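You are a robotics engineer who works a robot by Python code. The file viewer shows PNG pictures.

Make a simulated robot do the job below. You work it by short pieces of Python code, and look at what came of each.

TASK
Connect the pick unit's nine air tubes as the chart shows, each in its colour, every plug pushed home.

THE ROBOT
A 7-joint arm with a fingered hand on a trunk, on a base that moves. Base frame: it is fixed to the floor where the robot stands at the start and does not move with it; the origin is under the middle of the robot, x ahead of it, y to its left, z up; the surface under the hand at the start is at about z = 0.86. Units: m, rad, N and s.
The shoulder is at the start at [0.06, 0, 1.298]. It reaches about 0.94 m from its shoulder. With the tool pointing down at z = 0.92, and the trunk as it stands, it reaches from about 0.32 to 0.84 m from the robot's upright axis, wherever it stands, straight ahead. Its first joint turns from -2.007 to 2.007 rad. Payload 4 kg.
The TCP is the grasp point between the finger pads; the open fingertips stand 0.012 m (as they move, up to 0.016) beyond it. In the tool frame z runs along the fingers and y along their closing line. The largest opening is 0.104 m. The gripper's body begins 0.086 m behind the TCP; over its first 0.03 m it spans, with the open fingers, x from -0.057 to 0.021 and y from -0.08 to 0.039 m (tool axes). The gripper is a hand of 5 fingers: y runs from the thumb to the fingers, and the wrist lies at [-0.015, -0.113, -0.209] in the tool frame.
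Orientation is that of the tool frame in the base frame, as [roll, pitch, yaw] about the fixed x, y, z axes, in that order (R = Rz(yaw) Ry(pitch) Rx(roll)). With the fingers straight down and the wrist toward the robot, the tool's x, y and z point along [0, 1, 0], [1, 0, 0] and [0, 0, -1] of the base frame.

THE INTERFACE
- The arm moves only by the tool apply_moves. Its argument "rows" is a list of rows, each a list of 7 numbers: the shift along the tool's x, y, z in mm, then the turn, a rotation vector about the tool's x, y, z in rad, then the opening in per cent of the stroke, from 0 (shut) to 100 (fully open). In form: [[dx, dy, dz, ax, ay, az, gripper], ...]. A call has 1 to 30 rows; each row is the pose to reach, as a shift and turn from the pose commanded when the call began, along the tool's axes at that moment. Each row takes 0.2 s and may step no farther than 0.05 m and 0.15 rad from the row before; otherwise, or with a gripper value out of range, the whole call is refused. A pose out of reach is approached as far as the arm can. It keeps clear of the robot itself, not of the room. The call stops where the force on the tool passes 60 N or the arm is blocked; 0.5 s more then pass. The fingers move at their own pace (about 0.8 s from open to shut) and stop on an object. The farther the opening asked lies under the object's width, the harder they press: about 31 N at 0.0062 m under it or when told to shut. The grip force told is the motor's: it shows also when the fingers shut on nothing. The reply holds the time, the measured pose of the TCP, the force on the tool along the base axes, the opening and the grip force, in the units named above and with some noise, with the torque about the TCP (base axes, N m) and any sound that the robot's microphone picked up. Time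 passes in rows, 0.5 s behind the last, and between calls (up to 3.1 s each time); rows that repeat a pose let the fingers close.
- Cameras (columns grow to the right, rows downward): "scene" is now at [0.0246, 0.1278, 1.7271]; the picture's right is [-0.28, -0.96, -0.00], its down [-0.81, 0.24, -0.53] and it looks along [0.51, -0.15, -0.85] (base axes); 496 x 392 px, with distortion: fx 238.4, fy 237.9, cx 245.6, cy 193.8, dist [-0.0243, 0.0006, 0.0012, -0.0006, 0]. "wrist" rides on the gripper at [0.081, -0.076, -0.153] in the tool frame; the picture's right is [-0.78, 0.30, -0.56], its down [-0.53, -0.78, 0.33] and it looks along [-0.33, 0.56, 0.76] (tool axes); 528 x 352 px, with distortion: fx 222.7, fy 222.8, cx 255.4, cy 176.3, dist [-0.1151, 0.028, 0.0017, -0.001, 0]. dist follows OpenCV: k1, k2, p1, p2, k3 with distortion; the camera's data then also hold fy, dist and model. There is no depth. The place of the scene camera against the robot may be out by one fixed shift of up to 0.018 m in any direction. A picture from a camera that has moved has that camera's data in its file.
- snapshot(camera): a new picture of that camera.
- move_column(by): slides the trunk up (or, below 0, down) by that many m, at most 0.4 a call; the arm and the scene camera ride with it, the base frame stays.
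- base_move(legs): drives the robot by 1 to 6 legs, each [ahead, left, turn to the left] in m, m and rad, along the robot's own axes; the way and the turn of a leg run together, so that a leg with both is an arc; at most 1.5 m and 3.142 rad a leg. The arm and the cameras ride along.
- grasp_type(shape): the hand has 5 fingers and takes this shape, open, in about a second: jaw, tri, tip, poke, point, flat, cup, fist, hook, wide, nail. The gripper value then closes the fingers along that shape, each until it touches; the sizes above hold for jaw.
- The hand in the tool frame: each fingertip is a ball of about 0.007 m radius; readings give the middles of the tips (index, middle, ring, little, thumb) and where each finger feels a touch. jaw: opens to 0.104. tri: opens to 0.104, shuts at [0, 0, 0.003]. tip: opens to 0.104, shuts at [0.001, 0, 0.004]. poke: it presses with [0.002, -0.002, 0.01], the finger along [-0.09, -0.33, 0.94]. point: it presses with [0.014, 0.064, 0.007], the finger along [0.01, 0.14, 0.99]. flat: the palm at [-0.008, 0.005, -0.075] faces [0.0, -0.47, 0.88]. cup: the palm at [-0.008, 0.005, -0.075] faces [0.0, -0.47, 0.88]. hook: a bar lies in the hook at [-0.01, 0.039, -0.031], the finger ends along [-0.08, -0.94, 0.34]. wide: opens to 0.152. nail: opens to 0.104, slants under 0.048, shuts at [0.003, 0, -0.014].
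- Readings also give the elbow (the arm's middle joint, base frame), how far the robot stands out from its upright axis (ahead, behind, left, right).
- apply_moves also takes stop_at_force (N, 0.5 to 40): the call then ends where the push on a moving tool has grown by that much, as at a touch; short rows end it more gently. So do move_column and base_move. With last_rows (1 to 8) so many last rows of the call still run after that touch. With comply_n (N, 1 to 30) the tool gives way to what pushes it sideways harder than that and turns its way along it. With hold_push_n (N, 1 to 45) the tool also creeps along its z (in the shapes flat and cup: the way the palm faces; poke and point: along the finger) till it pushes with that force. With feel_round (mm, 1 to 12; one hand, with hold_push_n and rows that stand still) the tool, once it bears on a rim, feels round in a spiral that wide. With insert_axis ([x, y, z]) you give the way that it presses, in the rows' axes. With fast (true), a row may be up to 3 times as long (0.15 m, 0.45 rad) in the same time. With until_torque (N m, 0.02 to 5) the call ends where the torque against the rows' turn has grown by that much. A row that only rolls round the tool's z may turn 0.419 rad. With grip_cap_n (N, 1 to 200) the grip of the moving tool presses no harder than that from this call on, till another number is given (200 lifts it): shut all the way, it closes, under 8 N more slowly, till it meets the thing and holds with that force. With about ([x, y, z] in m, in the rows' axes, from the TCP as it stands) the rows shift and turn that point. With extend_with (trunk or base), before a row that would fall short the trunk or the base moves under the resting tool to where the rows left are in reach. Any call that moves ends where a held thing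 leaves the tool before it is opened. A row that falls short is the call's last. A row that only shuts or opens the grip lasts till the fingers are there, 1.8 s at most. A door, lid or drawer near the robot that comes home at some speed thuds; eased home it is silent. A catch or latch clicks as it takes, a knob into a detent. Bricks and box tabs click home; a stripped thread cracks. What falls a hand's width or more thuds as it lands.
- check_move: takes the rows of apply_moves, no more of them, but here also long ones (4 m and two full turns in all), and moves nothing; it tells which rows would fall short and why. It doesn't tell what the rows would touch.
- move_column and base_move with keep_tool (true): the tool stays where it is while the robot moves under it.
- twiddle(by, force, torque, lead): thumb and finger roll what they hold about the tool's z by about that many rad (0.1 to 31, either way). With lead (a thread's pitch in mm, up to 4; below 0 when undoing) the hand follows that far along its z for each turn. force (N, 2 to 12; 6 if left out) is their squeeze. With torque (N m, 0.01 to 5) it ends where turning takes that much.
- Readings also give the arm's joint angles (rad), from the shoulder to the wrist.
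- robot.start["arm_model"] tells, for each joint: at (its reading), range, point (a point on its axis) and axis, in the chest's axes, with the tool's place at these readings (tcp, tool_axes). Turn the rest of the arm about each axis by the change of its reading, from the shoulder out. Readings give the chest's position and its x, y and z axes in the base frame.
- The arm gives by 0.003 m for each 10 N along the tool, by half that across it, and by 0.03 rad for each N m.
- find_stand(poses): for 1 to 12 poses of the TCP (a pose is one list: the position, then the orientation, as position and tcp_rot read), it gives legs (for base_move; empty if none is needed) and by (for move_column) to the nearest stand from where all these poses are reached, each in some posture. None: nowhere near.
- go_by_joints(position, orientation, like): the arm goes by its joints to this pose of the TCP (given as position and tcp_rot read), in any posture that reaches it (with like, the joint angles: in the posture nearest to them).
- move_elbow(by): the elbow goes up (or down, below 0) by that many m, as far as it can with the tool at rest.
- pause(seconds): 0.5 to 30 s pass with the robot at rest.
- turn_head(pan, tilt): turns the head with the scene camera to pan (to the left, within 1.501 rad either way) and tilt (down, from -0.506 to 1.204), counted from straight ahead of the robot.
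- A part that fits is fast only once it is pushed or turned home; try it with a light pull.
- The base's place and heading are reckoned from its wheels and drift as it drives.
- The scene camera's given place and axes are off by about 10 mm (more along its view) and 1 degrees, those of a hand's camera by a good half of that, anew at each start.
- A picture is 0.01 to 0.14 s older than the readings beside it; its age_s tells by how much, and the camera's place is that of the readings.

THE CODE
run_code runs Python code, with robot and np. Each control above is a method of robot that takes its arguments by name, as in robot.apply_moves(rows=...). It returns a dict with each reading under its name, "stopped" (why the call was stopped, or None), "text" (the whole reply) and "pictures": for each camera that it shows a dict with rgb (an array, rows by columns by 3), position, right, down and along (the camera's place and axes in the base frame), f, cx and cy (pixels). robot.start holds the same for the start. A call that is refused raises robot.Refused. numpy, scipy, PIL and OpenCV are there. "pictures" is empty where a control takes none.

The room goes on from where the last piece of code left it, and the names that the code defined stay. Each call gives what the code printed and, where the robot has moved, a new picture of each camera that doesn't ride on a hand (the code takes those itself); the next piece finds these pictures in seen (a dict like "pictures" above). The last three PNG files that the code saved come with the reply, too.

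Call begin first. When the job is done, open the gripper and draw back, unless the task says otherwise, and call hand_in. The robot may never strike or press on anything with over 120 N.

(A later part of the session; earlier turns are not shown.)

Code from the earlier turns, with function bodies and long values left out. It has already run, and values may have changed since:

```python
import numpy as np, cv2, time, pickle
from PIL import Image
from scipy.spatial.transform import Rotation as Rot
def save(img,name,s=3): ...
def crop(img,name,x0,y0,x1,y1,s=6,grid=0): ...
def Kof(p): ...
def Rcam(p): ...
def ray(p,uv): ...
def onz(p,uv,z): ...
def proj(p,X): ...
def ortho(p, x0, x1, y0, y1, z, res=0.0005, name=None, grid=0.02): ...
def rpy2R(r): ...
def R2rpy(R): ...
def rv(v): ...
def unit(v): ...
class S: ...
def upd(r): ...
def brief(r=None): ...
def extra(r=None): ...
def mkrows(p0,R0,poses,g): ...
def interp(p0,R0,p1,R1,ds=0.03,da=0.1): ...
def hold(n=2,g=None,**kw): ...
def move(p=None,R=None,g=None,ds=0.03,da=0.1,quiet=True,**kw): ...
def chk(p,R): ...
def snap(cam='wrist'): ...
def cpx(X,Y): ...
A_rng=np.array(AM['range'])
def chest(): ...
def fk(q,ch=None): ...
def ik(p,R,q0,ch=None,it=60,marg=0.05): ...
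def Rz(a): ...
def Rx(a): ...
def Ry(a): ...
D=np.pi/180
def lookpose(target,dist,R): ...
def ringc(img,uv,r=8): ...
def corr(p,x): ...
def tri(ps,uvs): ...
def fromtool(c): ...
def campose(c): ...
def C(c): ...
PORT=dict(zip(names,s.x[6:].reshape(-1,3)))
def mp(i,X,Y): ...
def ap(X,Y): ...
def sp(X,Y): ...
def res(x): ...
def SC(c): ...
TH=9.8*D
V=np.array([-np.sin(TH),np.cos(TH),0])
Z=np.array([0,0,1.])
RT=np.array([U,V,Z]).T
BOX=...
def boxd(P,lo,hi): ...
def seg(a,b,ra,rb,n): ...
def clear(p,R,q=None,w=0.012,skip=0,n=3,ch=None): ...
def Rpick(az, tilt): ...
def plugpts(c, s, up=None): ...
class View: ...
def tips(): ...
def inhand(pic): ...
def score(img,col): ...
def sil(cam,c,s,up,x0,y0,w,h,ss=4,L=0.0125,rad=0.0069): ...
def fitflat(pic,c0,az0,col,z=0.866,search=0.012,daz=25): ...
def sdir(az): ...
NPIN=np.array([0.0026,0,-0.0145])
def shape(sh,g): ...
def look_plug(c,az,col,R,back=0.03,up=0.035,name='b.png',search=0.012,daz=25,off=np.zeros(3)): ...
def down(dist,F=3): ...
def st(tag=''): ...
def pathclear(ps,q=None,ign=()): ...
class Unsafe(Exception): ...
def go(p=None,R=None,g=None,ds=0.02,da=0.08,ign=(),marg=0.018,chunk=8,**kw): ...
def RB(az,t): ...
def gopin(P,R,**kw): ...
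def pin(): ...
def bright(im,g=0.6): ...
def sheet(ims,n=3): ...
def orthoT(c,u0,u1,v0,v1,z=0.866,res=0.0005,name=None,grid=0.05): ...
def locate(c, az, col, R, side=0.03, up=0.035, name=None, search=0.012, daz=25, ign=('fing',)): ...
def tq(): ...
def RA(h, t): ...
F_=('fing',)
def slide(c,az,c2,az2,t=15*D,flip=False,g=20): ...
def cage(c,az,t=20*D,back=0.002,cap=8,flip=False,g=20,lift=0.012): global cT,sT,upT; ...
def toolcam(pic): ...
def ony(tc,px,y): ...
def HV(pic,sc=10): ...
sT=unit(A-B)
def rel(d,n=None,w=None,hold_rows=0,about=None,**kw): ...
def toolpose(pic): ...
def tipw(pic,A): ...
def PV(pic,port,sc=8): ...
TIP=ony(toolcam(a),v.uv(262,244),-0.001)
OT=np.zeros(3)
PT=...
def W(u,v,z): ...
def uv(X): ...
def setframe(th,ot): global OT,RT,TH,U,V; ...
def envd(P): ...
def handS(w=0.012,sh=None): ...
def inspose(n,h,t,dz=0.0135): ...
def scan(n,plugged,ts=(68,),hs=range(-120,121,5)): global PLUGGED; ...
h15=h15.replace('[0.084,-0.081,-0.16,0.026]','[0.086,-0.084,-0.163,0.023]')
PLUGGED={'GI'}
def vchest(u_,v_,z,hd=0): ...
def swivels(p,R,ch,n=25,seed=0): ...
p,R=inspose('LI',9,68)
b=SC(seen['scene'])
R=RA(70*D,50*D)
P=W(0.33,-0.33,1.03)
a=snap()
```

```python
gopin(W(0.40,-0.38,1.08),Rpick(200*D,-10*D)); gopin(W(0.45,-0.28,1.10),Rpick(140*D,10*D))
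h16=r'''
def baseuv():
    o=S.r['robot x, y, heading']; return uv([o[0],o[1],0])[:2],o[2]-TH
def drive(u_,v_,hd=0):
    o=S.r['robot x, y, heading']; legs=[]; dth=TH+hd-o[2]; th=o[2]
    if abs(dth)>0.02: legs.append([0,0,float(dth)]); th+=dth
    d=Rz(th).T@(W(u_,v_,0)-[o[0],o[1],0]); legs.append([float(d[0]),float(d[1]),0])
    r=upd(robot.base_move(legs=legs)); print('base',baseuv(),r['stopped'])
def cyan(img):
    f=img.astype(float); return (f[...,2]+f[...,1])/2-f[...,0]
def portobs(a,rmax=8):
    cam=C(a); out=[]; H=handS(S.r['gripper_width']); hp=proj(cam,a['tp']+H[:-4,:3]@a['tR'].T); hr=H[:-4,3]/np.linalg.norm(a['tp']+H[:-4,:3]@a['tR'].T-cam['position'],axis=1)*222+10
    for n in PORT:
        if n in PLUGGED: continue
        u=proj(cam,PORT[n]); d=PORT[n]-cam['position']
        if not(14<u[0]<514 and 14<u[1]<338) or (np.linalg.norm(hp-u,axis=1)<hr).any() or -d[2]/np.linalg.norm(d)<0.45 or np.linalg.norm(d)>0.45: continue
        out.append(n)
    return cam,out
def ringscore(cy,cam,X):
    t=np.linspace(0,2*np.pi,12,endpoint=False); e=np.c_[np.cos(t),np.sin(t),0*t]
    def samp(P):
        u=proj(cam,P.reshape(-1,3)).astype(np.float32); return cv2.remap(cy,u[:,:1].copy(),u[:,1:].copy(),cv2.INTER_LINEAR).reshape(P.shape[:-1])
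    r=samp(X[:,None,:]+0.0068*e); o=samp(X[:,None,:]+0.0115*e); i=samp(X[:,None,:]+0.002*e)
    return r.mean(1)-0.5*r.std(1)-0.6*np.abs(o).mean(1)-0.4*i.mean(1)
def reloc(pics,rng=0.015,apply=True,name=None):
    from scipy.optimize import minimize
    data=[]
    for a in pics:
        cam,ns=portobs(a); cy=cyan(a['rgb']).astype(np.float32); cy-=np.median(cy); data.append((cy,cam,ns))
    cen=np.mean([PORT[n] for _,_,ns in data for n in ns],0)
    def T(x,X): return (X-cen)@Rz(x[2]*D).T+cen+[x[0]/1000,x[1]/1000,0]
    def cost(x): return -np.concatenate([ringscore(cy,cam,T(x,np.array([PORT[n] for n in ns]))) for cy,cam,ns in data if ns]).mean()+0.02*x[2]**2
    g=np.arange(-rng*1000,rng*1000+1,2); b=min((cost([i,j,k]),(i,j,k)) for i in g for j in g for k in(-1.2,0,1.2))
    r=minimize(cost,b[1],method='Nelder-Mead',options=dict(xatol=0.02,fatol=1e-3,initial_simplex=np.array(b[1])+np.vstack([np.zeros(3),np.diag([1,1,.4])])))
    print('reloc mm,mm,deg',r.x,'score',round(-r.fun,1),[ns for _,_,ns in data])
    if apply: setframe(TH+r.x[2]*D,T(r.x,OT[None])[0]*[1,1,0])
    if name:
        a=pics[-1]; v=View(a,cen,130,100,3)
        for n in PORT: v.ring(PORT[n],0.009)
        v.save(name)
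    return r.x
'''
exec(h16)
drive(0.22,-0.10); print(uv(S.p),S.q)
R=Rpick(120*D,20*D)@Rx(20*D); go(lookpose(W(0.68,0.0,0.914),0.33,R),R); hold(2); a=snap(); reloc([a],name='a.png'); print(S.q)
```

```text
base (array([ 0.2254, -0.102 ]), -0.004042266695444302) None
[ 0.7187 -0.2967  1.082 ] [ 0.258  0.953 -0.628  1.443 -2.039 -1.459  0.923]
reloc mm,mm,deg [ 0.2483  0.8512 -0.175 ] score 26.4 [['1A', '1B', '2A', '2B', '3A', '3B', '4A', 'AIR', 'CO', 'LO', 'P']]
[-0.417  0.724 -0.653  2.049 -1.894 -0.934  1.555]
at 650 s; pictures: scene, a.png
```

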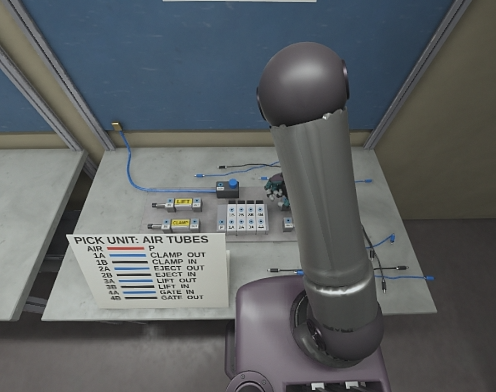

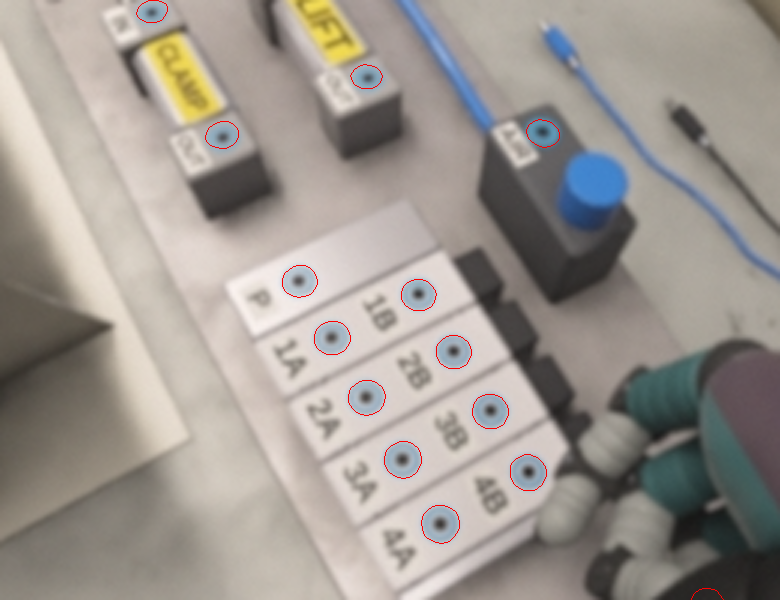

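```python
sv=[]
for R,T,d in [(Rpick(130*D,25*D)@Rx(30*D),W(0.70,0.22,0.914),0.32),(Rpick(100*D,35*D)@Rx(35*D),W(0.70,0.28,0.914),0.30),(Rpick(100*D,20*D)@Rx(15*D),W(0.86,0.10,0.88),0.36)]:
    go(lookpose(T,d,R),R); hold(2); sv.append(snap()); print(S.q,uv(S.r['elbow']))
def portfit(n,pics):
    def cost(x):
        X=(PORT[n]+np.array(x)/1000)[None]; t=0
        for a in pics:
            cam=C(a); cy=cyan(a['rgb']).astype(np.float32); cy-=np.median(cy); t-=ringscore(cy,cam,X)[0]
        return t+0.3*x[2]**2
    from scipy.optimize import minimize
    r=minimize(cost,np.zeros(3),method='Nelder-Mead',options=dict(initial_simplex=np.vstack([np.zeros(3),np.eye(3)]))); return r.x@RT,-r.fun/len(pics)
for n in ['LI','CI','LO','CO','AIR','P','1A','1B']:
    print(n,[portfit(n,[x])[0].round(1) for x in [a]+sv if n in portobs(x)[1]])
save(sv[1]['rgb'],'a.png',2); orthoT(C(sv[2]),0.75,1.06,-0.3,0.35,res=0.0006,name='b.png');
```

```text
[-0.747  0.967 -0.559  1.501 -2.066 -1.105  2.187] [0.4992 0.0967 1.4858]
[-0.705  1.004 -0.447  1.599 -1.756 -0.955  2.389] [0.5085 0.0913 1.4788]
[-0.588  0.901 -0.599  1.723 -1.66  -0.73   2.082] [0.513  0.0492 1.5078]
LI [array([ 0.3, -1.2,  0.1]), array([-0.5, -1. ,  0.1]), array([ 2. , -1.7, -0.1])]
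CI [array([-0.2, -1.3,  0.1]), array([-1.1, -1.2,  0. ]), array([ 1.5, -2.1, -0.1])]
LO [array([ 0. , -1.8,  0.1]), array([ 2.2, -2.2, -0. ])]
CO [array([-0.3, -2. ,  0. ]), array([ 0.1, -1.6,  0. ]), array([ 1.7, -2.7,  0.1])]
AIR [array([0.1, 0.4, 0.3]), array([2.5, 0.7, 0. ])]
P [array([-0.1,  0.3,  0.1]), array([-0.2,  0.4,  0. ]), array([ 1.4, -0.5, -0. ])]
1A [array([-0.2,  0.3,  0. ]), array([-1.1, -0.2, -0. ]), array([ 1.4, -0.4, -0. ])]
1B [array([0.2, 0.5, 0.1]), array([-0.5, -0.1,  0.1]), array([ 1.9, -0.1,  0. ])]
at 660 s; pictures: scene, a.png, b.png
```

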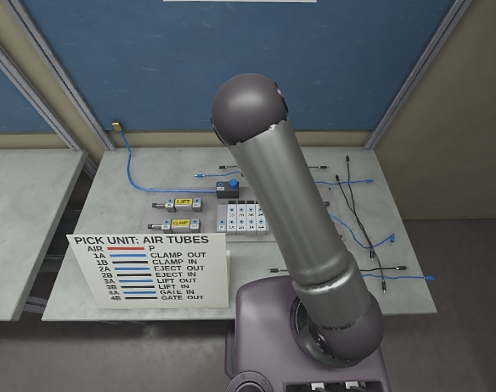

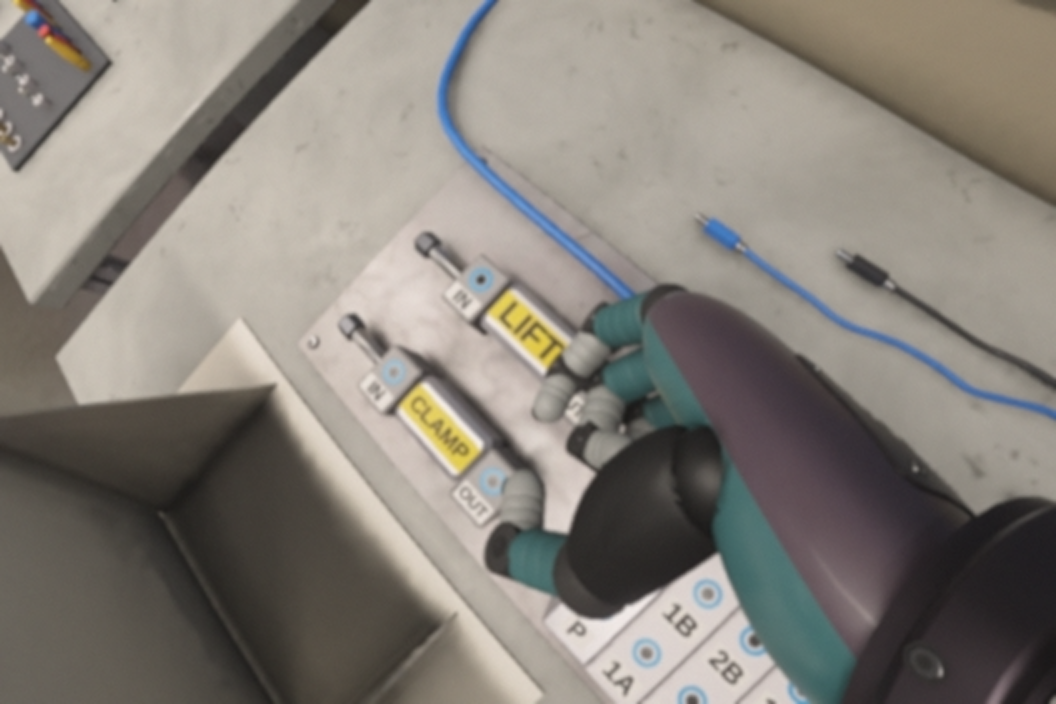

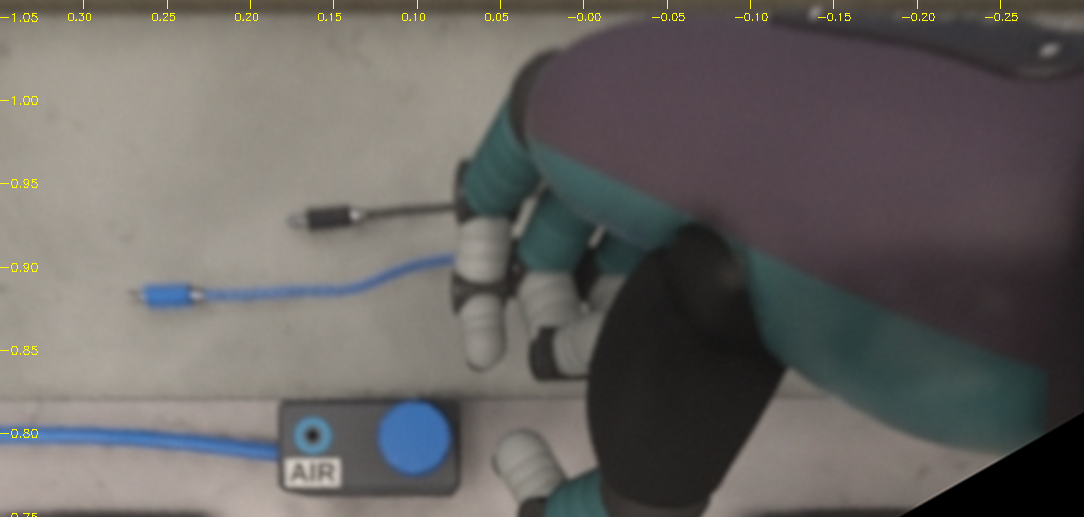

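```python
for n,d in {'LI':(0,-1.5),'CI':(-0.3,-1.5),'LO':(0.2,-2),'CO':(0.1,-2.1),'AIR':(0.5,0.6)}.items(): PT[n]=(PT[n][0]+d[0]/1000,PT[n][1]+d[1]/1000)
setframe(TH,OT)
cam=C(sv[1])
def onv(cam,px,v_):
    d=ray(cam,px)[0]; return uv(cam['position']+d*(v_-uv(cam['position'])[1])/(d@V))
g=uv(onz(cam,(275/2,385/2),0.863)); print(g,onv(cam,(0,418/2),g[1]),uv(onz(cam,(240/2,318/2),0.863)),uv(onz(cam,(455/2,613/2),0.863)),uv(onz(cam,(543/2,693/2),0.863)))
def simulate(way,q=None):
    q=S.q.copy() if q is None else q; p0,R0=way[0]; q,e=ik(p0,R0,q)
    for p,R in way[1:]:
        w,e,q=pathclear(interp(p0,R0,p,R),q,ign=F_); print(w,round(e,4),q.round(2),uv(fk(q)[2][3]).round(2)); p0,R0=p,R
def PP(P,R): return (np.array(P)-R@NPIN,R)
simulate([PP(W(0.883,0.25,0.90),Rpick(90*D,20*D)),PP(W(0.883,0.25,0.87),Rpick(90*D,20*D)),PP(W(0.85,0.25,0.99),Rpick(140*D,0)),PP(W(0.78,0.24,1.0),Rpick(183*D,-35*D)),inspose('LO',3,72,0.06),inspose('LO',3,68)])
```

```text
[0.5322 0.4414 0.863 ] [0.4793 0.4414 1.0397] [0.5434 0.5238 0.863 ] [0.5332 0.1912 0.863 ] [0.5447 0.1079 0.863 ]
(0.0324, 'reg', 'h54', 1, 0.0124) 0.0 [-0.75  1.5  -0.46  1.08 -0.9  -0.2   1.95] [0.54 0.14 1.31]
(0.0429, 'reg', 'h54', 0, 0.0229) 0.0 [-0.81  1.24 -0.61  1.24 -1.5  -0.62  1.65] [0.52 0.14 1.4 ]
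(0.1024, 'chart', 'arm2', 9, 0.1124) 0.0 [-1.01  1.15 -0.69  1.66 -0.84 -0.83  0.14] [0.46 0.17 1.43]
(-0.0678, 'chart', 'arm2', 6, -0.0578) 0.0 [-1.36  1.48 -0.69  1.89  0.27 -1.22 -0.64] [0.36 0.24 1.32]
(-0.0567, 'chart', 'arm2', 0, -0.0467) 0.0 [-1.32  1.56 -0.65  1.8   0.26 -1.19 -0.62] [0.38 0.24 1.29]
at 660 s; pictures: none, as the robot has not moved
```

```python
GUS=np.array([[0.354,0.86],[0.534,0.86],[0.467,1.08]])
p,R=inspose('LO',3,68); o=swivels(p,R,chest(),40)
for x in o[::4]: print(round(x[0][0],3),x[0][1],x[1].round(2),x[2].round(2))
way=[inspose('LO',3,68),inspose('LO',3,72,0.06),PP(W(0.78,0.24,1.0),Rpick(183*D,-35*D)),PP(W(0.85,0.25,0.99),Rpick(140*D,0)),PP(W(0.883,0.25,0.87),Rpick(90*D,20*D))]
simulate(way,np.array([0.1,1.8,0.9,1.7,-0.6,-0.9,-2.1]))
```

```text
0.05 chart [ 0.59 -0.21  1.14] [ 0.36  2.    1.04  1.8  -0.47 -0.88 -2.68]
0.049 chart [ 0.63 -0.17  1.22] [ 0.2   1.77  0.87  1.8  -0.43 -1.   -2.37]
0.046 chart [ 0.47 -0.23  1.02] [ 0.61  2.46  1.29  1.8  -0.4  -0.66  2.95]
0.046 chart [ 0.47 -0.23  1.02] [ 0.61  2.46  1.29  1.8  -0.4  -0.66  2.95]
0.045 chart [ 0.64 -0.09  1.29] [-0.02  1.56  0.66  1.8   2.79  1.12  1.08]
0.042 chart [ 0.42 -0.21  0.98] [ 0.68  2.63  1.37  1.8  -0.31 -0.6   2.67]
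0.042 chart [ 0.41 -0.2   0.98] [ 0.7   2.65  1.38  1.8  -0.29 -0.59  2.62]
0.01 chart [0.58 0.08 1.37] [-0.54  1.34  0.13  1.8  -0.12 -1.25 -1.46]
-0.056 chart [0.3  0.24 1.23] [-1.52  1.75 -0.85  1.8  -2.78  1.11  2.81]
-0.057 chart [0.31 0.25 1.23] [-1.5   1.72 -0.83  1.8  -2.79  1.12  2.78]
(0.0259, 'chart', 'h57', 1, 0.0259) 0.0 [ 0.16  1.64  0.86  1.89 -0.39 -1.09 -2.35] [ 0.63 -0.15  1.26]
(0.0306, 'chart', 'h57', 0, 0.0306) 0.0001 [ 0.11  1.24  0.85  1.66  0.45 -0.25 -2.31] [ 0.62 -0.13  1.4 ]
(0.1045, 'knob', 'h14', 0, 0.0845) 0.0001 [-0.53  1.14 -0.12  1.24  1.16  0.35 -1.39] [0.56 0.06 1.43]
(0.0324, 'reg', 'h54', 9, 0.0124) 0.0002 [-0.13  1.57  0.69  1.08  0.95 -0.42 -1.04] [ 0.64 -0.05  1.29]
at 660 s; pictures: none, as the robot has not moved
```

```python
h17=r'''
def swiv_pts(pts):
    s_,e,w=pts[1],pts[3],pts[5]; a=unit(w-s_); up=unit(Z-a*(a@Z)); rt=np.cross(a,up); d=e-s_
    return np.arctan2(d@rt,d@up),a,up,rt,np.hypot(d@rt,d@up)
def swiv(q=None,ch=None): return swiv_pts(fk(S.q if q is None else q,ch)[2])[0]
def iks(p,R,psi,q0,ch=None,it=30):
    q=np.array(q0,float)
    for k in range(it):
        P,Q,pts,axs=fk(q,ch); ps,a,up,rt,r=swiv_pts(pts); tdir=-up*np.sin(ps)+rt*np.cos(ps)
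        e=np.r_[p-P,0.3*Rot.from_matrix(R@Q.T).as_rotvec(),0.5*r*((psi-ps+np.pi)%(2*np.pi)-np.pi)]
        if np.linalg.norm(e)<3e-4: break
        Je=np.cross(axs,pts[3]-pts)@tdir; Je[3:]=0
        J=np.vstack([np.cross(axs,P-pts).T,0.3*axs.T,0.5*Je]); dq=J.T@np.linalg.solve(J@J.T+2e-5*np.eye(7),e)
        m=np.abs(dq).max(); q+=dq*min(1,0.35/m)
    return q,np.linalg.norm(e[:6])
def limm(q): return np.minimum(q-A_rng[:,0],A_rng[:,1]-q).min()
def flipw(q):
    q=q.copy(); q[4]+=np.pi; q[5]*=-1; q[6]+=np.pi; q[[4,6]]=(q[[4,6]]+np.pi)%(2*np.pi)-np.pi; return q
def score_pose(p,R,q,ign=F_):
    worst=(1,'','')
    for d,k,l in clear(p,R,q,w=S.r['gripper_width'],n=30):
        fing=l[0]=='h' and int(l[1:])<42
        if fing and k not in('chart','gusset','wall','knob'):
            if 'fing' in ign: continue
            m=d+0.02
        elif l[0]=='a': m=d-0.005
        elif k in('chart','gusset','wall'): m=d+0.004
        else: m=d+0.02
        if m<worst[0]: worst=(round(m,4),k,l)
    # own carriage
    cp,cR=chest(); _,_,pts,_=fk(q); A=np.array(seg(pts[5],pts[3],.05,.06,6)+seg(pts[3],(pts[1]+pts[3])/2,.065,.065,3)); H=handS()
    Pw=np.vstack([A[:,:3],p+H[:,:3]@R.T]); d=(boxd((Pw-cp)@cR,[-0.2,-0.15,-0.21],[0.17,0.2,-0.11])-np.r_[A[:,3],H[:,3]]).min()
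    if d<worst[0]: worst=(round(float(d),4),'self','')
    return worst
def jpath(way,psis,q0,ds=0.03,da=0.12):
    q,e=iks(way[0][0],way[0][1],psis[0],q0); out=[(way[0][0],way[0][1],q,e)]
    for (p0,R0),(p1,R1),s0,s1 in zip(way[:-1],way[1:],psis[:-1],psis[1:]):
        ps=interp(p0,R0,p1,R1,ds,da); n=max(len(ps),int(abs(s1-s0)/0.12)+1)
        w=Rot.from_matrix(R0.T@R1).as_rotvec()
        for k in range(1,n+1):
            p=p0+(p1-p0)*k/n; R=R0@rv(w*k/n); q,e=iks(p,R,s0+(s1-s0)*k/n,q); out.append((p,R,q,e))
    return out
def jeval(path,ign=F_):
    Q=np.array([x[2] for x in path]); w=min(score_pose(x[0],x[1],x[2],ign)+(i,) for i,x in enumerate(path))
    return dict(clr=w,lim=round(min(limm(q) for q in Q),2),err=round(max(x[3] for x in path),4),step=round(np.abs(np.diff(Q,axis=0)).max(),2),q0=Q[0].round(2),q1=Q[-1].round(2))
def jrun(path,maxd=0.4,marg=0.018,first=1):
    ev=jeval(path)
    if ev['clr'][0]<marg or ev['lim']<0.05 or ev['err']>0.002: raise Unsafe(str(ev))
    last=S.q.copy(); lp=S.p.copy()
    for i in range(first,len(path)):
        p,R,q,_=path[i]
        if i<len(path)-1 and np.abs(path[i+1][2]-last).max()<maxd and np.linalg.norm(path[i+1][0]-lp)<0.09: continue
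        r=upd(robot.go_by_joints(position=[float(x) for x in p],orientation=[float(x) for x in R2rpy(R)],like=[float(x) for x in q]))
        if r['stopped']: raise Unsafe('stopped '+r['stopped'])
        if np.abs(S.q-q).max()>0.35: raise Unsafe('posture differs %s %s'%(S.q,q))
        last=q; lp=p
def jgo(way,psis,**kw):
    path=jpath([(S.p,S.R)]+list(way),[swiv()]+[x*D for x in psis],S.q); jrun(path,**kw)
def jtry(way,psis,q=None):
    if q is None: path=jpath([(S.p,S.R)]+list(way),[swiv()]+[x*D for x in psis],S.q)
    else: path=jpath(way,[x*D for x in psis],q)
    print(psis,jeval(path)); return path
'''
exec(h17)
print(swiv()/D, swiv(np.array([0.2,1.77,0.87,1.8,-0.43,-1.,-2.37]))/D)
q0=np.array([0.2,1.77,0.87,1.8,-0.43,-1.,-2.37])
for ps in ([45,45,45,45,45],[45,45,20,0,0],[45,45,60,70,70]):
    for q in(q0,flipw(q0)): jtry(way,ps,q)
```

```text
-26.415360551117345 72.3732880269869
[45, 45, 45, 45, 45] {'clr': (0.0172, 'chart', 'arm1', 2), 'lim': np.float64(0.11), 'err': np.float64(0.0003), 'step': np.float64(0.28), 'q0': array([-0.08,  1.52,  0.59,  1.8 , -0.32, -1.14, -1.97]), 'q1': array([-0.13,  1.58,  0.71,  1.08,  0.95, -0.43, -1.05])}
[45, 45, 45, 45, 45] {'clr': (0.0172, 'chart', 'arm1', 2), 'lim': np.float64(-2.26), 'err': np.float64(0.0003), 'step': np.float64(0.28), 'q0': array([-0.08,  1.52,  0.59,  1.8 ,  2.82,  1.14,  1.17]), 'q1': array([-0.13,  1.58,  0.71,  1.08,  4.09,  0.43,  2.09])}
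[45, 45, 20, 0, 0] {'clr': (0.0172, 'chart', 'arm1', 2), 'lim': np.float64(0.7), 'err': np.float64(0.0002), 'step': np.float64(0.52), 'q0': array([-0.08,  1.52,  0.59,  1.8 , -0.32, -1.14, -1.97]), 'q1': array([-0.5 ,  1.44,  0.  ,  1.08,  0.48, -0.12,  0.13])}
[45, 45, 20, 0, 0] {'clr': (0.0172, 'chart', 'arm1', 2), 'lim': np.float64(-1.99), 'err': np.float64(0.0002), 'step': np.float64(0.52), 'q0': array([-0.08,  1.52,  0.59,  1.8 ,  2.82,  1.14,  1.17]), 'q1': array([-0.5 ,  1.44,  0.  ,  1.08,  3.62,  0.12,  3.27])}
[45, 45, 60, 70, 70] {'clr': (0.0172, 'chart', 'arm1', 2), 'lim': np.float64(0.17), 'err': np.float64(0.0003), 'step': np.float64(0.4), 'q0': array([-0.08,  1.52,  0.59,  1.8 , -0.32, -1.14, -1.97]), 'q1': array([ 0.01,  1.75,  1.07,  1.08,  0.83, -0.6 , -1.34])}
[45, 45, 60, 70, 70] {'clr': (0.0172, 'chart', 'arm1', 2), 'lim': np.float64(-1.81), 'err': np.float64(0.0003), 'step': np.float64(0.4), 'q0': array([-0.08,  1.52,  0.59,  1.8 ,  2.82,  1.14,  1.17]), 'q1': array([0.01, 1.75, 1.07, 1.08, 3.97, 0.6 , 1.81])}
at 660 s; pictures: none, as the robot has not moved
```

```python
c=W(0.883,0.25,0.866); az=90*D
w_=[PP(W(0.85,0.15,1.02),Rpick(90*D,20*D)),PP(W(0.883,0.22,0.95),Rpick(90*D,20*D))]
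jtry(w_,[40,65]); t0=S.r['time_s']
jgo(w_,[40,65]); print(S.q,swiv()/D,S.r['time_s']-t0)
c,az=locate(c,az,'blue',Rpick(90*D,20*D),name='a.png'); print(S.q,swiv()/D)
```

```text
[40, 65] {'clr': (0.0641, 'self', '', 14), 'lim': np.float64(0.68), 'err': np.float64(0.0003), 'step': np.float64(0.62), 'q0': array([-0.58,  0.9 , -0.6 ,  1.72, -1.66, -0.73,  2.08]), 'q1': array([ 0.12,  1.56,  1.05,  1.29, -2.19,  0.64,  1.78])}
[ 0.108  1.555  1.025  1.281 -2.196  0.625  1.812] 63.51516791845896 8.399999999999977
plug uv [0.8818 0.2454 0.866 ] az 91.8 q 0.72
[ 0.079  1.649  0.993  1.203 -2.292  0.583  1.866] 64.12514895696586
at 670 s; pictures: scene, a.png
```

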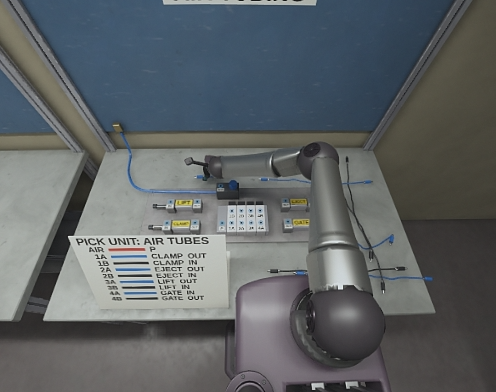

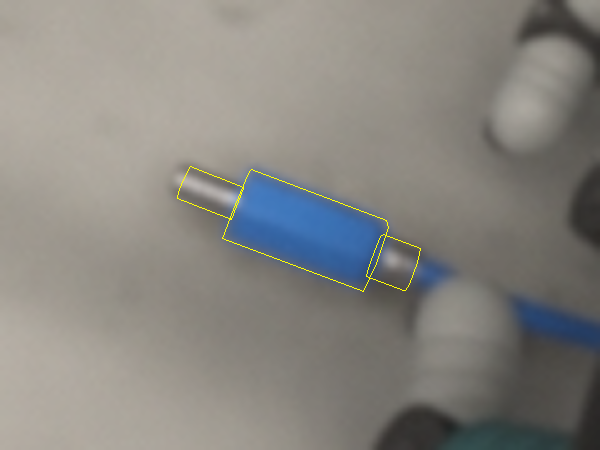

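```python
h18=r'''
def jcheck(qa,qb,n=25):
    w=(1,)
    for t in np.linspace(0,1,n):
        q=qa+(qb-qa)*t; p,R,_,_=fk(q); w=min(w,score_pose(p,R,q,ign=()))
    return w
def jmove(qb,marg=0.04):
    w=jcheck(S.q,qb)
    if w[0]<marg: raise Unsafe(str(w))
    p,R,_,_=fk(qb); r=upd(robot.go_by_joints(position=[float(x) for x in p],orientation=[float(x) for x in R2rpy(R)],like=[float(x) for x in qb]))
    if r['stopped'] or np.abs(S.q-qb).max()>0.35: raise Unsafe('jmove %s %s %s'%(r['stopped'],S.q,qb))
'''
exec(h18)
jgo([PP(W(0.83,0.12,1.08),Rpick(90*D,20*D))],[55]); print(S.q)
qb=flipw(S.q); print(qb,jcheck(S.q,qb)); jmove(qb); print(S.q)
jgo([PP(W(0.883,0.22,0.95),Rpick(90*D,20*D))],[65])
c,az=locate(c,az,'blue',Rpick(90*D,20*D)); print(S.q,swiv()/D)
cage(c,az); hold(12,0,grip_cap_n=15); st(); hold(2,0,grip_cap_n=10); inhand(snap()).save('a.png')
```

```text
[ 0.429  1.161  1.065  1.742 -2.023  0.602  1.824]
[ 0.429   1.161   1.065   1.742   1.1186 -0.602  -1.3176] (0.1183, 'self', '')
[ 0.403  1.108  1.009  1.752  1.122 -0.552 -1.264]
plug uv [0.8815 0.2459 0.866 ] az 92.0 q 0.73
[ 0.068  1.641  0.949  1.19   0.86  -0.552 -1.251] 61.42083391736996
down: z 0.8538 stopped [[-0.0033, 0.0203, -0.0081], None, None, None, [-0.0021, -0.0204, -0.0069]]
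  pin z 0.8682098138593506 [[-0.0032, 0.0212, -0.0082], None, None, None, [-0.0023, -0.0208, -0.0081]]
shut uv [0.8814 0.2465 0.8535] F [-0.02, -0.06, 3.04] w 0.0088 gf 4.7 touch [[0.002, 0.0074, -0.0115], None, None, None, [0.0013, -0.0086, -0.0127]] stop None
up uv [0.8816 0.2483 0.8644] F [0.12, -0.05, -0.27] w 0.0072 gf 3.5 touch [[0.0025, 0.0042, -0.0091], None, None, None, [0.0041, -0.0081, -0.0111]] stop None
 uv [0.8816 0.2483 0.8644] F [0.12, 0.08, -0.44] w 0.0068 gf 6.7 touch [[0.0017, 0.0032, -0.009], None, None, None, [0.0044, -0.0085, -0.0111]] stop None
at 698 s; pictures: scene, a.png
```

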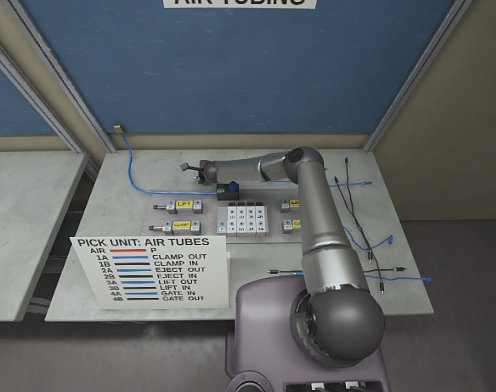

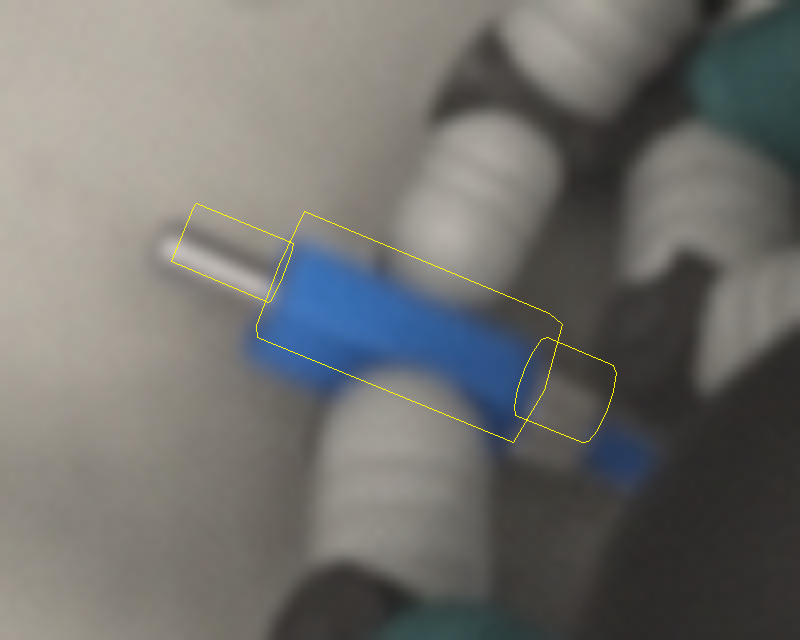

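```python
gopin(pin()+Z*0.05+V*0.03,S.R,ign=F_,ds=0.012)
w_=[PP(W(0.87,0.32,0.96),Rpick(95*D,15*D)),PP(W(0.82,0.28,1.0),Rpick(140*D,0)),PP(W(0.77,0.245,1.0),Rpick(183*D,-35*D)),inspose('LO',3,72,0.06)]
ps=[65,65,70,72]; jtry(w_,ps)
jgo(w_,ps); hold(3); st(); print(S.q,swiv()/D)
a=snap(); hv=HV(a); Image.fromarray(bright(hv.im,0.7)).save('a.png'); save(a['rgb'],'b.png',2)
```

```text
[65, 65, 70, 72] {'clr': (0.0299, 'chart', 'h57', 23), 'lim': np.float64(0.07), 'err': np.float64(0.0002), 'step': np.float64(0.32), 'q0': array([-0.05,  1.61,  0.97,  1.1 ,  1.01, -0.56, -1.35]), 'q1': array([ 0.2 ,  1.73,  0.89,  1.86, -0.44, -1.06, -2.41])}
 uv [0.7359 0.2368 0.9737] F [-0.08, 0.25, -0.41] w 0.0066 gf 4.3 touch [[0.0027, 0.0049, -0.0104], None, None, None, [0.0006, -0.0075, -0.0092]] stop None
[ 0.161  1.653  0.862  1.883 -0.387 -1.087 -2.363] 67.37665131319011
at 713 s; pictures: scene, a.png, b.png
```

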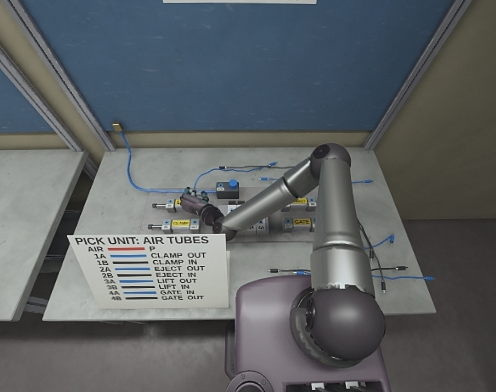

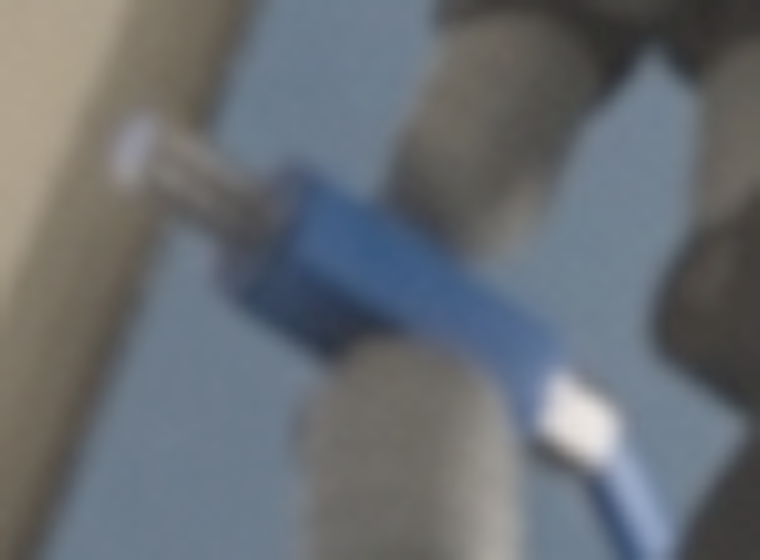

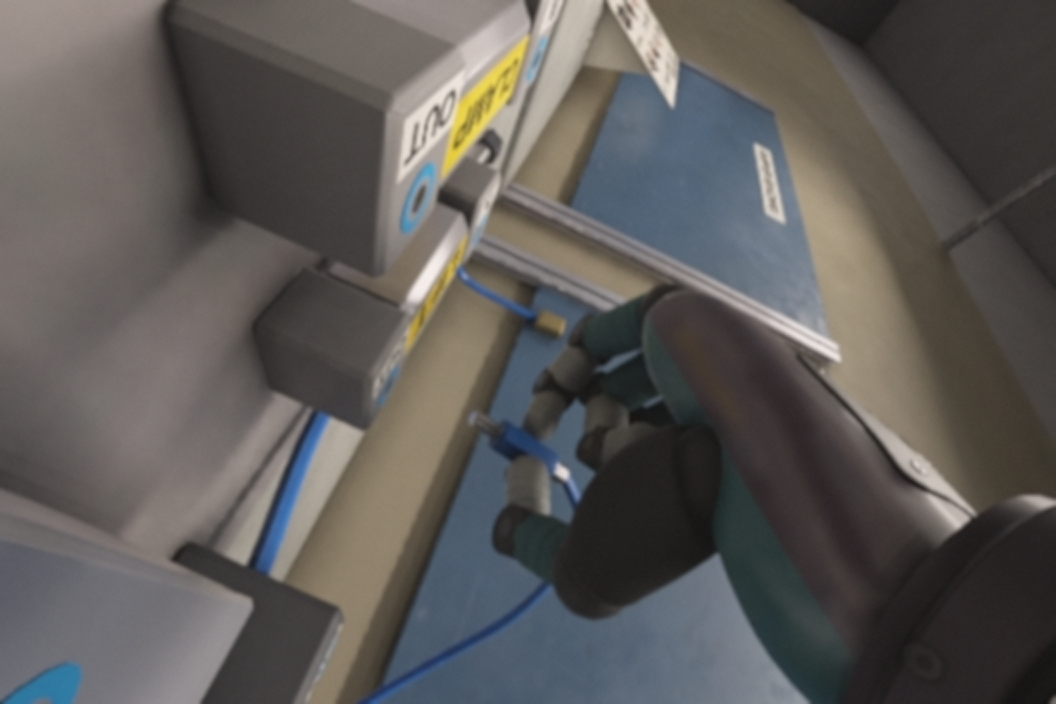

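```python
h19=r'''
YP=-0.0012
def settip(pic,tip,col,hv=None):
    global TIP,sT
    hv=hv or HV(pic); tc=toolcam(pic); TIP=ony(tc,hv.uv(*tip),YP); B=ony(tc,hv.uv(*col),YP); sT=unit(TIP-B)
    print('TIP',TIP,'theta',round(np.degrees(np.arctan2(sT[0],sT[2])),1),'len',round(np.linalg.norm(TIP-B),4),'axis z at x=3mm',round((TIP-sT*(TIP[0]-0.003)/sT[0])[2],4))
def Fm(): return np.array(S.r.get('mean force',S.r['force']))
def tiperr(n,k=1):
    a=snap(); return tipw(a,TIP)-PORT[n],a
def over(n,h,t,dz=0.004,off=np.zeros(3),marg=0.018):
    R=RA(h*D,t*D); S.h=sdir(h*D); go(PORT[n]+off+Z*(dz+0.012)-R@TIP,R,ds=0.008,da=0.04,ign=F_,marg=marg); hold(1)
    e,a=tiperr(n); rel(off+Z*dz-e,hold_rows=2); e,a=tiperr(n); rel((off+Z*dz-e)*0.5,hold_rows=3); S.F0=Fm(); e,a=tiperr(n); print('tip err',(e@RT*1000).round(1),'F0',S.F0); return a
def feel(n,steps=7,Fmax=2.2):
    vs=[]
    for k in range(steps):
        rel(-Z*0.0015,hold_rows=3); F=Fm(); e,a=tiperr(n); print('  feel',(e@RT*1000).round(1),'F',(F@RT).round(1),'gf',S.r['grip_force'],'w',S.r['gripper_width'])
        vs.append(PV(a,n,6).dot(tipw(a,TIP),r=2).im)
        if F[2]>Fmax or S.r['stopped']: break
    return vs
def ringview(a,ns,sc=5):
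    return np.hstack([bright(View(a,PORT[n],28,28,sc).ring(PORT[n],0.009).dot(PORT[n],r=1).im,0.75) for n in ns])
'''
exec(h19)
settip(a,(112,142),(605,447))
Image.fromarray(ringview(a,['CO','LO','CI'],7)).save('b.png')
a=over('LO',3,74); v=PV(a,'LO').dot(tipw(a,TIP),r=2); v.save('a.png',both=True); print(clear(S.p,S.R,S.q,n=6))
```

```text
TIP [ 0.0304 -0.0012 -0.0078] theta 91.4 len 0.0501 axis z at x=3mm -0.0071
tip err [-0.1 -0.7  3.7] F0 [ 0.1  -0.36 -0.08]
[(0.0126, 'manif', 'h58'), (0.0127, 'plate', 'h58'), (0.0226, 'lift', 'h3'), (0.0241, 'table', 'h58'), (0.0256, 'foot', 'h58'), (0.0293, 'clamp', 'h10')]
at 717 s; pictures: scene, b.png, a.png
```

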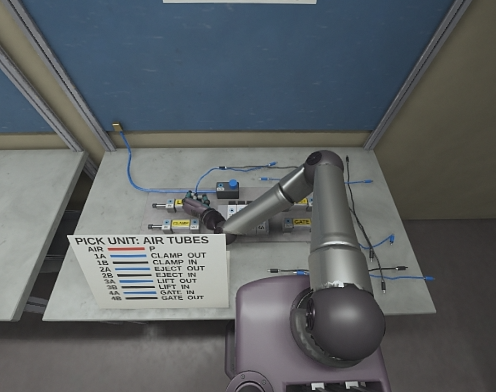

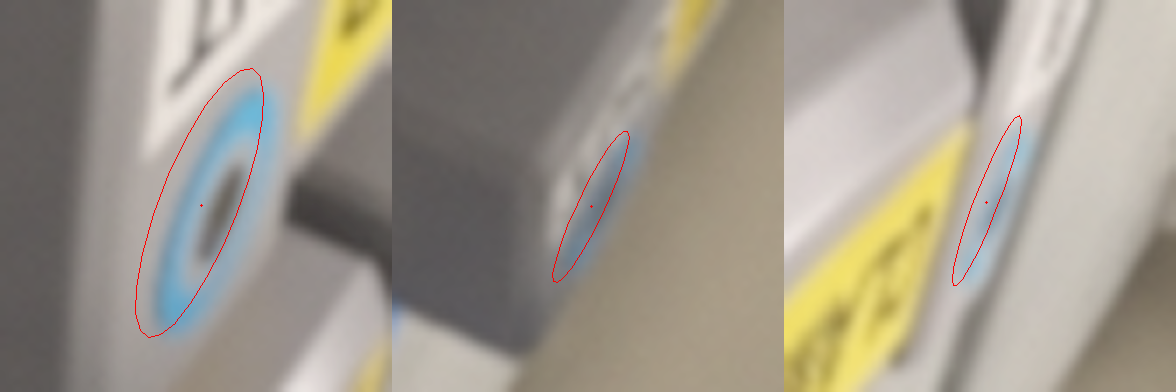

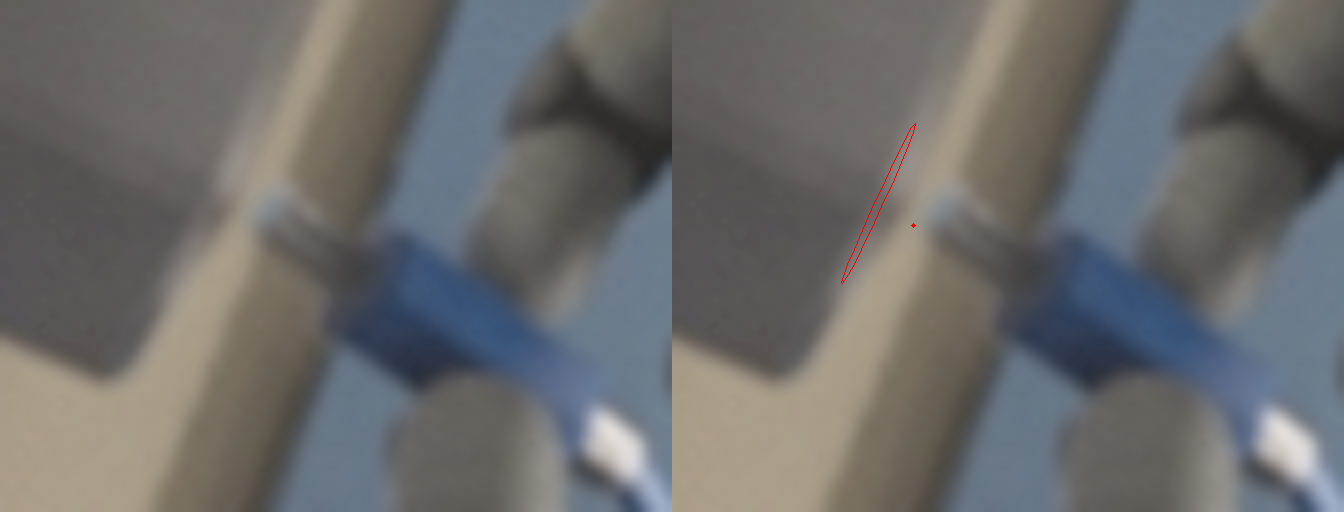

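```python
hold(8,0,grip_cap_n=20); st(); a=snap(); hv=HV(a).dot(TIP,r=2); Image.fromarray(bright(hv.im,0.7)).save('a.png')
View(snap('scene'),W(0.85,0.1,0.9),70,40,8).save('b.png')
```

```text
uv [0.7431 0.2364 0.9446] F [0.03, 0.12, -0.11] w 0.0049 gf 8.5 touch [[0.0017, 0.0038, -0.0094], None, None, None, [-0.0009, -0.0073, -0.0083]] stop None
at 718 s; pictures: scene, a.png, b.png
```

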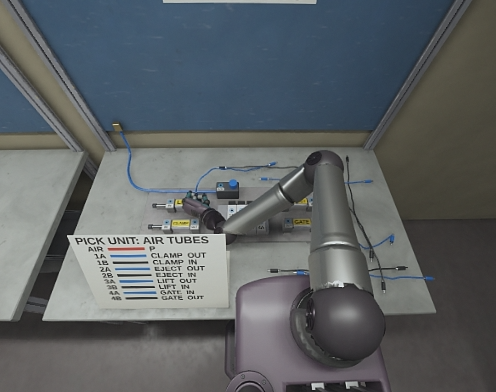

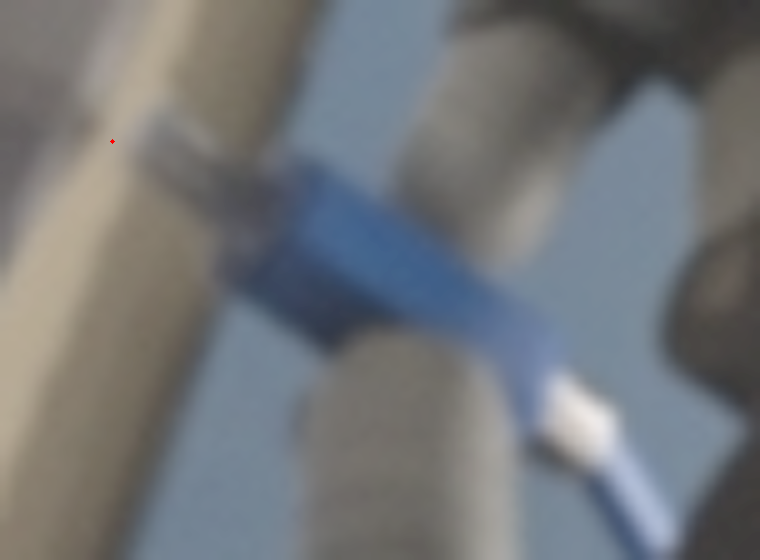

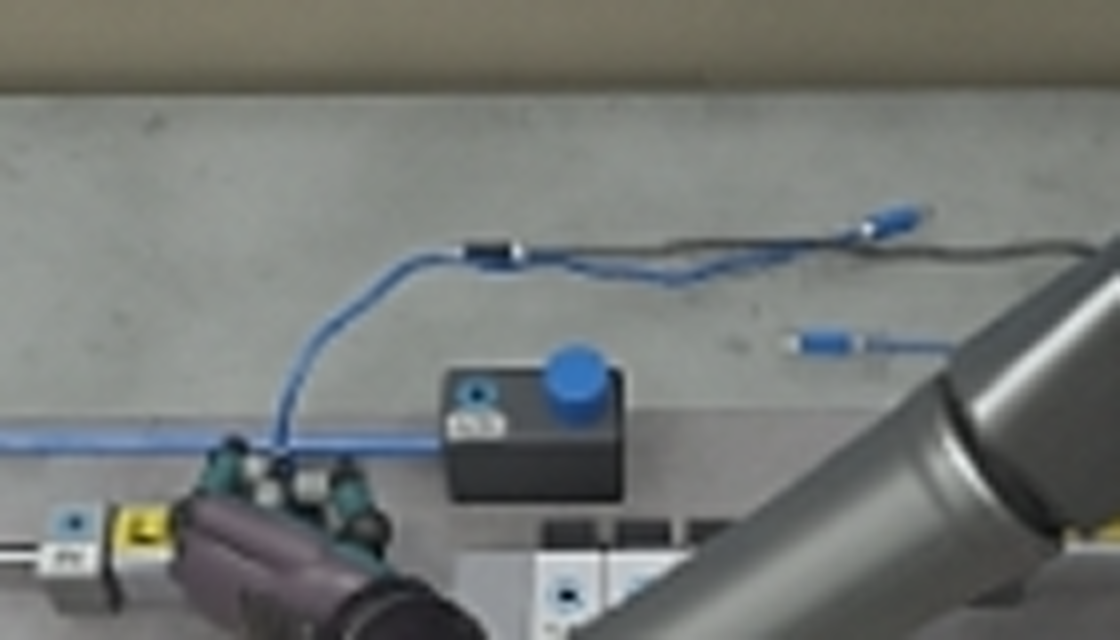

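```python
settip(a,(140,126),(606,446))
def aimoff(R): s=R@sT; return 0.003*s*[1,1,0]
a=over('LO',3,74,dz=0.002,off=aimoff(RA(3*D,74*D))); vs=feel('LO'); Image.fromarray(sheet(vs[-4:],2)).save('a.png')
```

```text
TIP [ 0.0306 -0.0012 -0.0123] theta 96.2 len 0.0504 axis z at x=3mm -0.0093
tip err [-2.  -1.6  1.3] F0 [ 0.13  0.12 -0.12]
  feel [-1.1  0.1  1. ] F [0.3 0.6 2.5] gf 18.9 w 0.0049
at 724 s; pictures: scene, a.png
```

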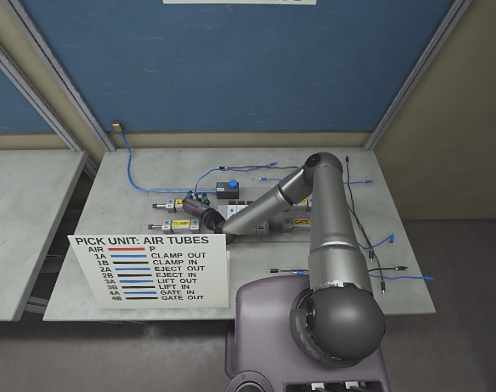

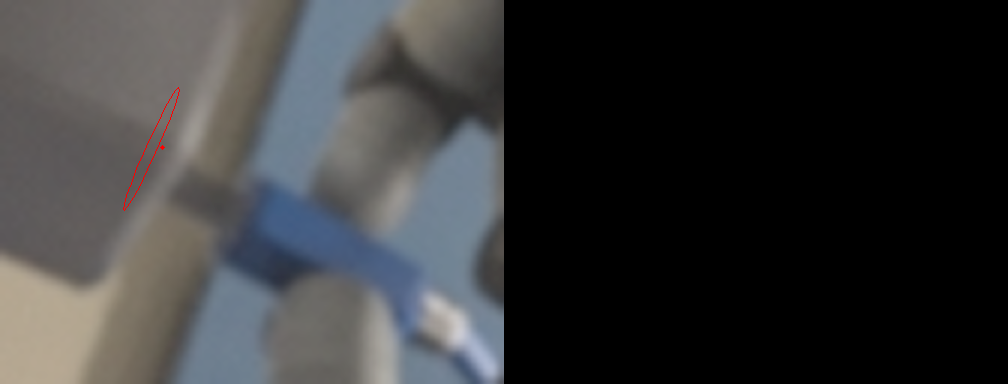

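```python
rel(Z*0.007,hold_rows=6); st(); a=snap(); hv=HV(a).dot(TIP,r=2); Image.fromarray(bright(hv.im,0.7)).save('a.png')
```

```text
uv [0.7467 0.2383 0.9459] F [-0.05, 0.11, 0.07] w 0.0048 gf 9.2 touch [[0.0037, 0.0039, -0.0088], None, None, None, [0.0006, -0.0071, -0.0094]] stop None
at 727 s; pictures: scene, a.png
```

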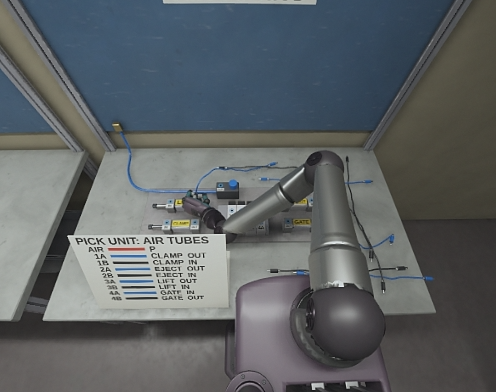

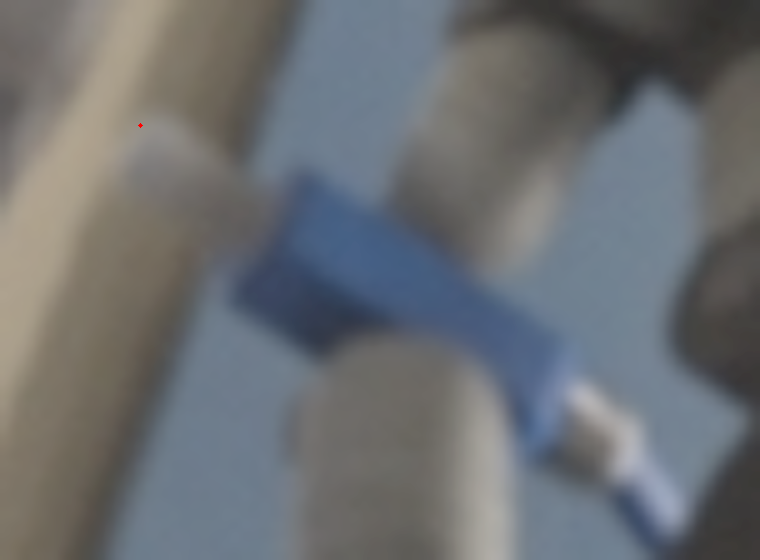

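```python
h20=r'''
def settip(pic,tip,col,y=-0.0012,hv=None):
    global TIP,sT
    hv=hv or HV(pic); tc=toolcam(pic); TIP=ony(tc,hv.uv(*tip),y); B=ony(tc,hv.uv(*col),-0.0012-(y+0.0012)*0.8); sT=unit(TIP-B)
    print('TIP',TIP,'theta',round(np.degrees(np.arctan2(sT[0],sT[2])),1),'len',round(np.linalg.norm(TIP-B),4),'axis z at x=3mm',round((TIP-sT*(TIP[0]-0.003)/sT[0])[2],4))
def tiperr(n,k=1):
    a=snap(); return tipw(a,TIP)-PORT[n],a
def aim(n,dz=0.004,off=np.zeros(3)):
    tg=off+aimoff(S.R)+Z*dz; e,a=tiperr(n); rel(tg-e,hold_rows=2); e,a=tiperr(n); rel((tg-e)*0.5,hold_rows=3); S.F0=Fm(); S.e,a=tiperr(n); print('aim err',((S.e-tg)@RT*1000).round(1),'F0',S.F0); S.cmd=dz; return a
def feel(n,steps=9,Fmax=1.3,step=0.001):
    for k in range(steps):
        rel(-Z*step,hold_rows=4); S.cmd-=step; F=Fm(); e,a=tiperr(n); print('  feel cmd %.1f'%(S.cmd*1000),(e@RT*1000).round(1),'F',(F@RT).round(1),'gf',S.r['grip_force'],'w',S.r['gripper_width'])
        if F[2]>Fmax or S.r['stopped']: break
    return a
def both(a,n,name='a.png'):
    hv=HV(a).dot(TIP,r=2); c=C(a); v=hv; t=np.linspace(0,6.28,24); P=PORT[n]+0.009*np.c_[np.cos(t),np.sin(t),0*t]
    cv2.polylines(hv.im,[((proj(c,P)-[hv.x0,hv.y0]+.5)*hv.sc).astype(np.int32)],True,(255,0,0),1); Image.fromarray(bright(hv.im,0.7)).save(name)
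'''
exec(h20)
settip(a,(120,144),(625,462),y=0.0)
a=aim('LO'); a=feel('LO'); both(a,'LO')
```

```text
TIP [ 0.029   0.     -0.0057] theta 87.3 len 0.05 axis z at x=3mm -0.0069
aim err [-1.5 -0.5 -0.6] F0 [-0.04  0.02 -0.31]
  feel cmd 3.0 [-1.2 -0.4  2.2] F [-0.   0.  -0.3] gf 8.5 w 0.0048
  feel cmd 2.0 [-0.2 -0.1  1.5] F [ 0.1 -0.1 -0.3] gf 8.8 w 0.0048
  feel cmd 1.0 [-1.  -0.1 -0.2] F [-0.1  0.1 -0.3] gf 9.0 w 0.0048
  feel cmd 0.0 [-1.1 -0.7 -0.5] F [-0.4  0.1 -0.3] gf 8.9 w 0.0048
  feel cmd -1.0 [-1.1  0.2 -2.9] F [ 0.1  0.6 -0.2] gf 8.9 w 0.0049
  feel cmd -2.0 [-1.1  0.3 -3.4] F [0.  0.9 0.6] gf 9.0 w 0.0049
  feel cmd -3.0 [-0.8 -0.4 -2.4] F [0.1 0.2 2. ] gf 8.8 w 0.0048
at 737 s; pictures: scene, a.png
```

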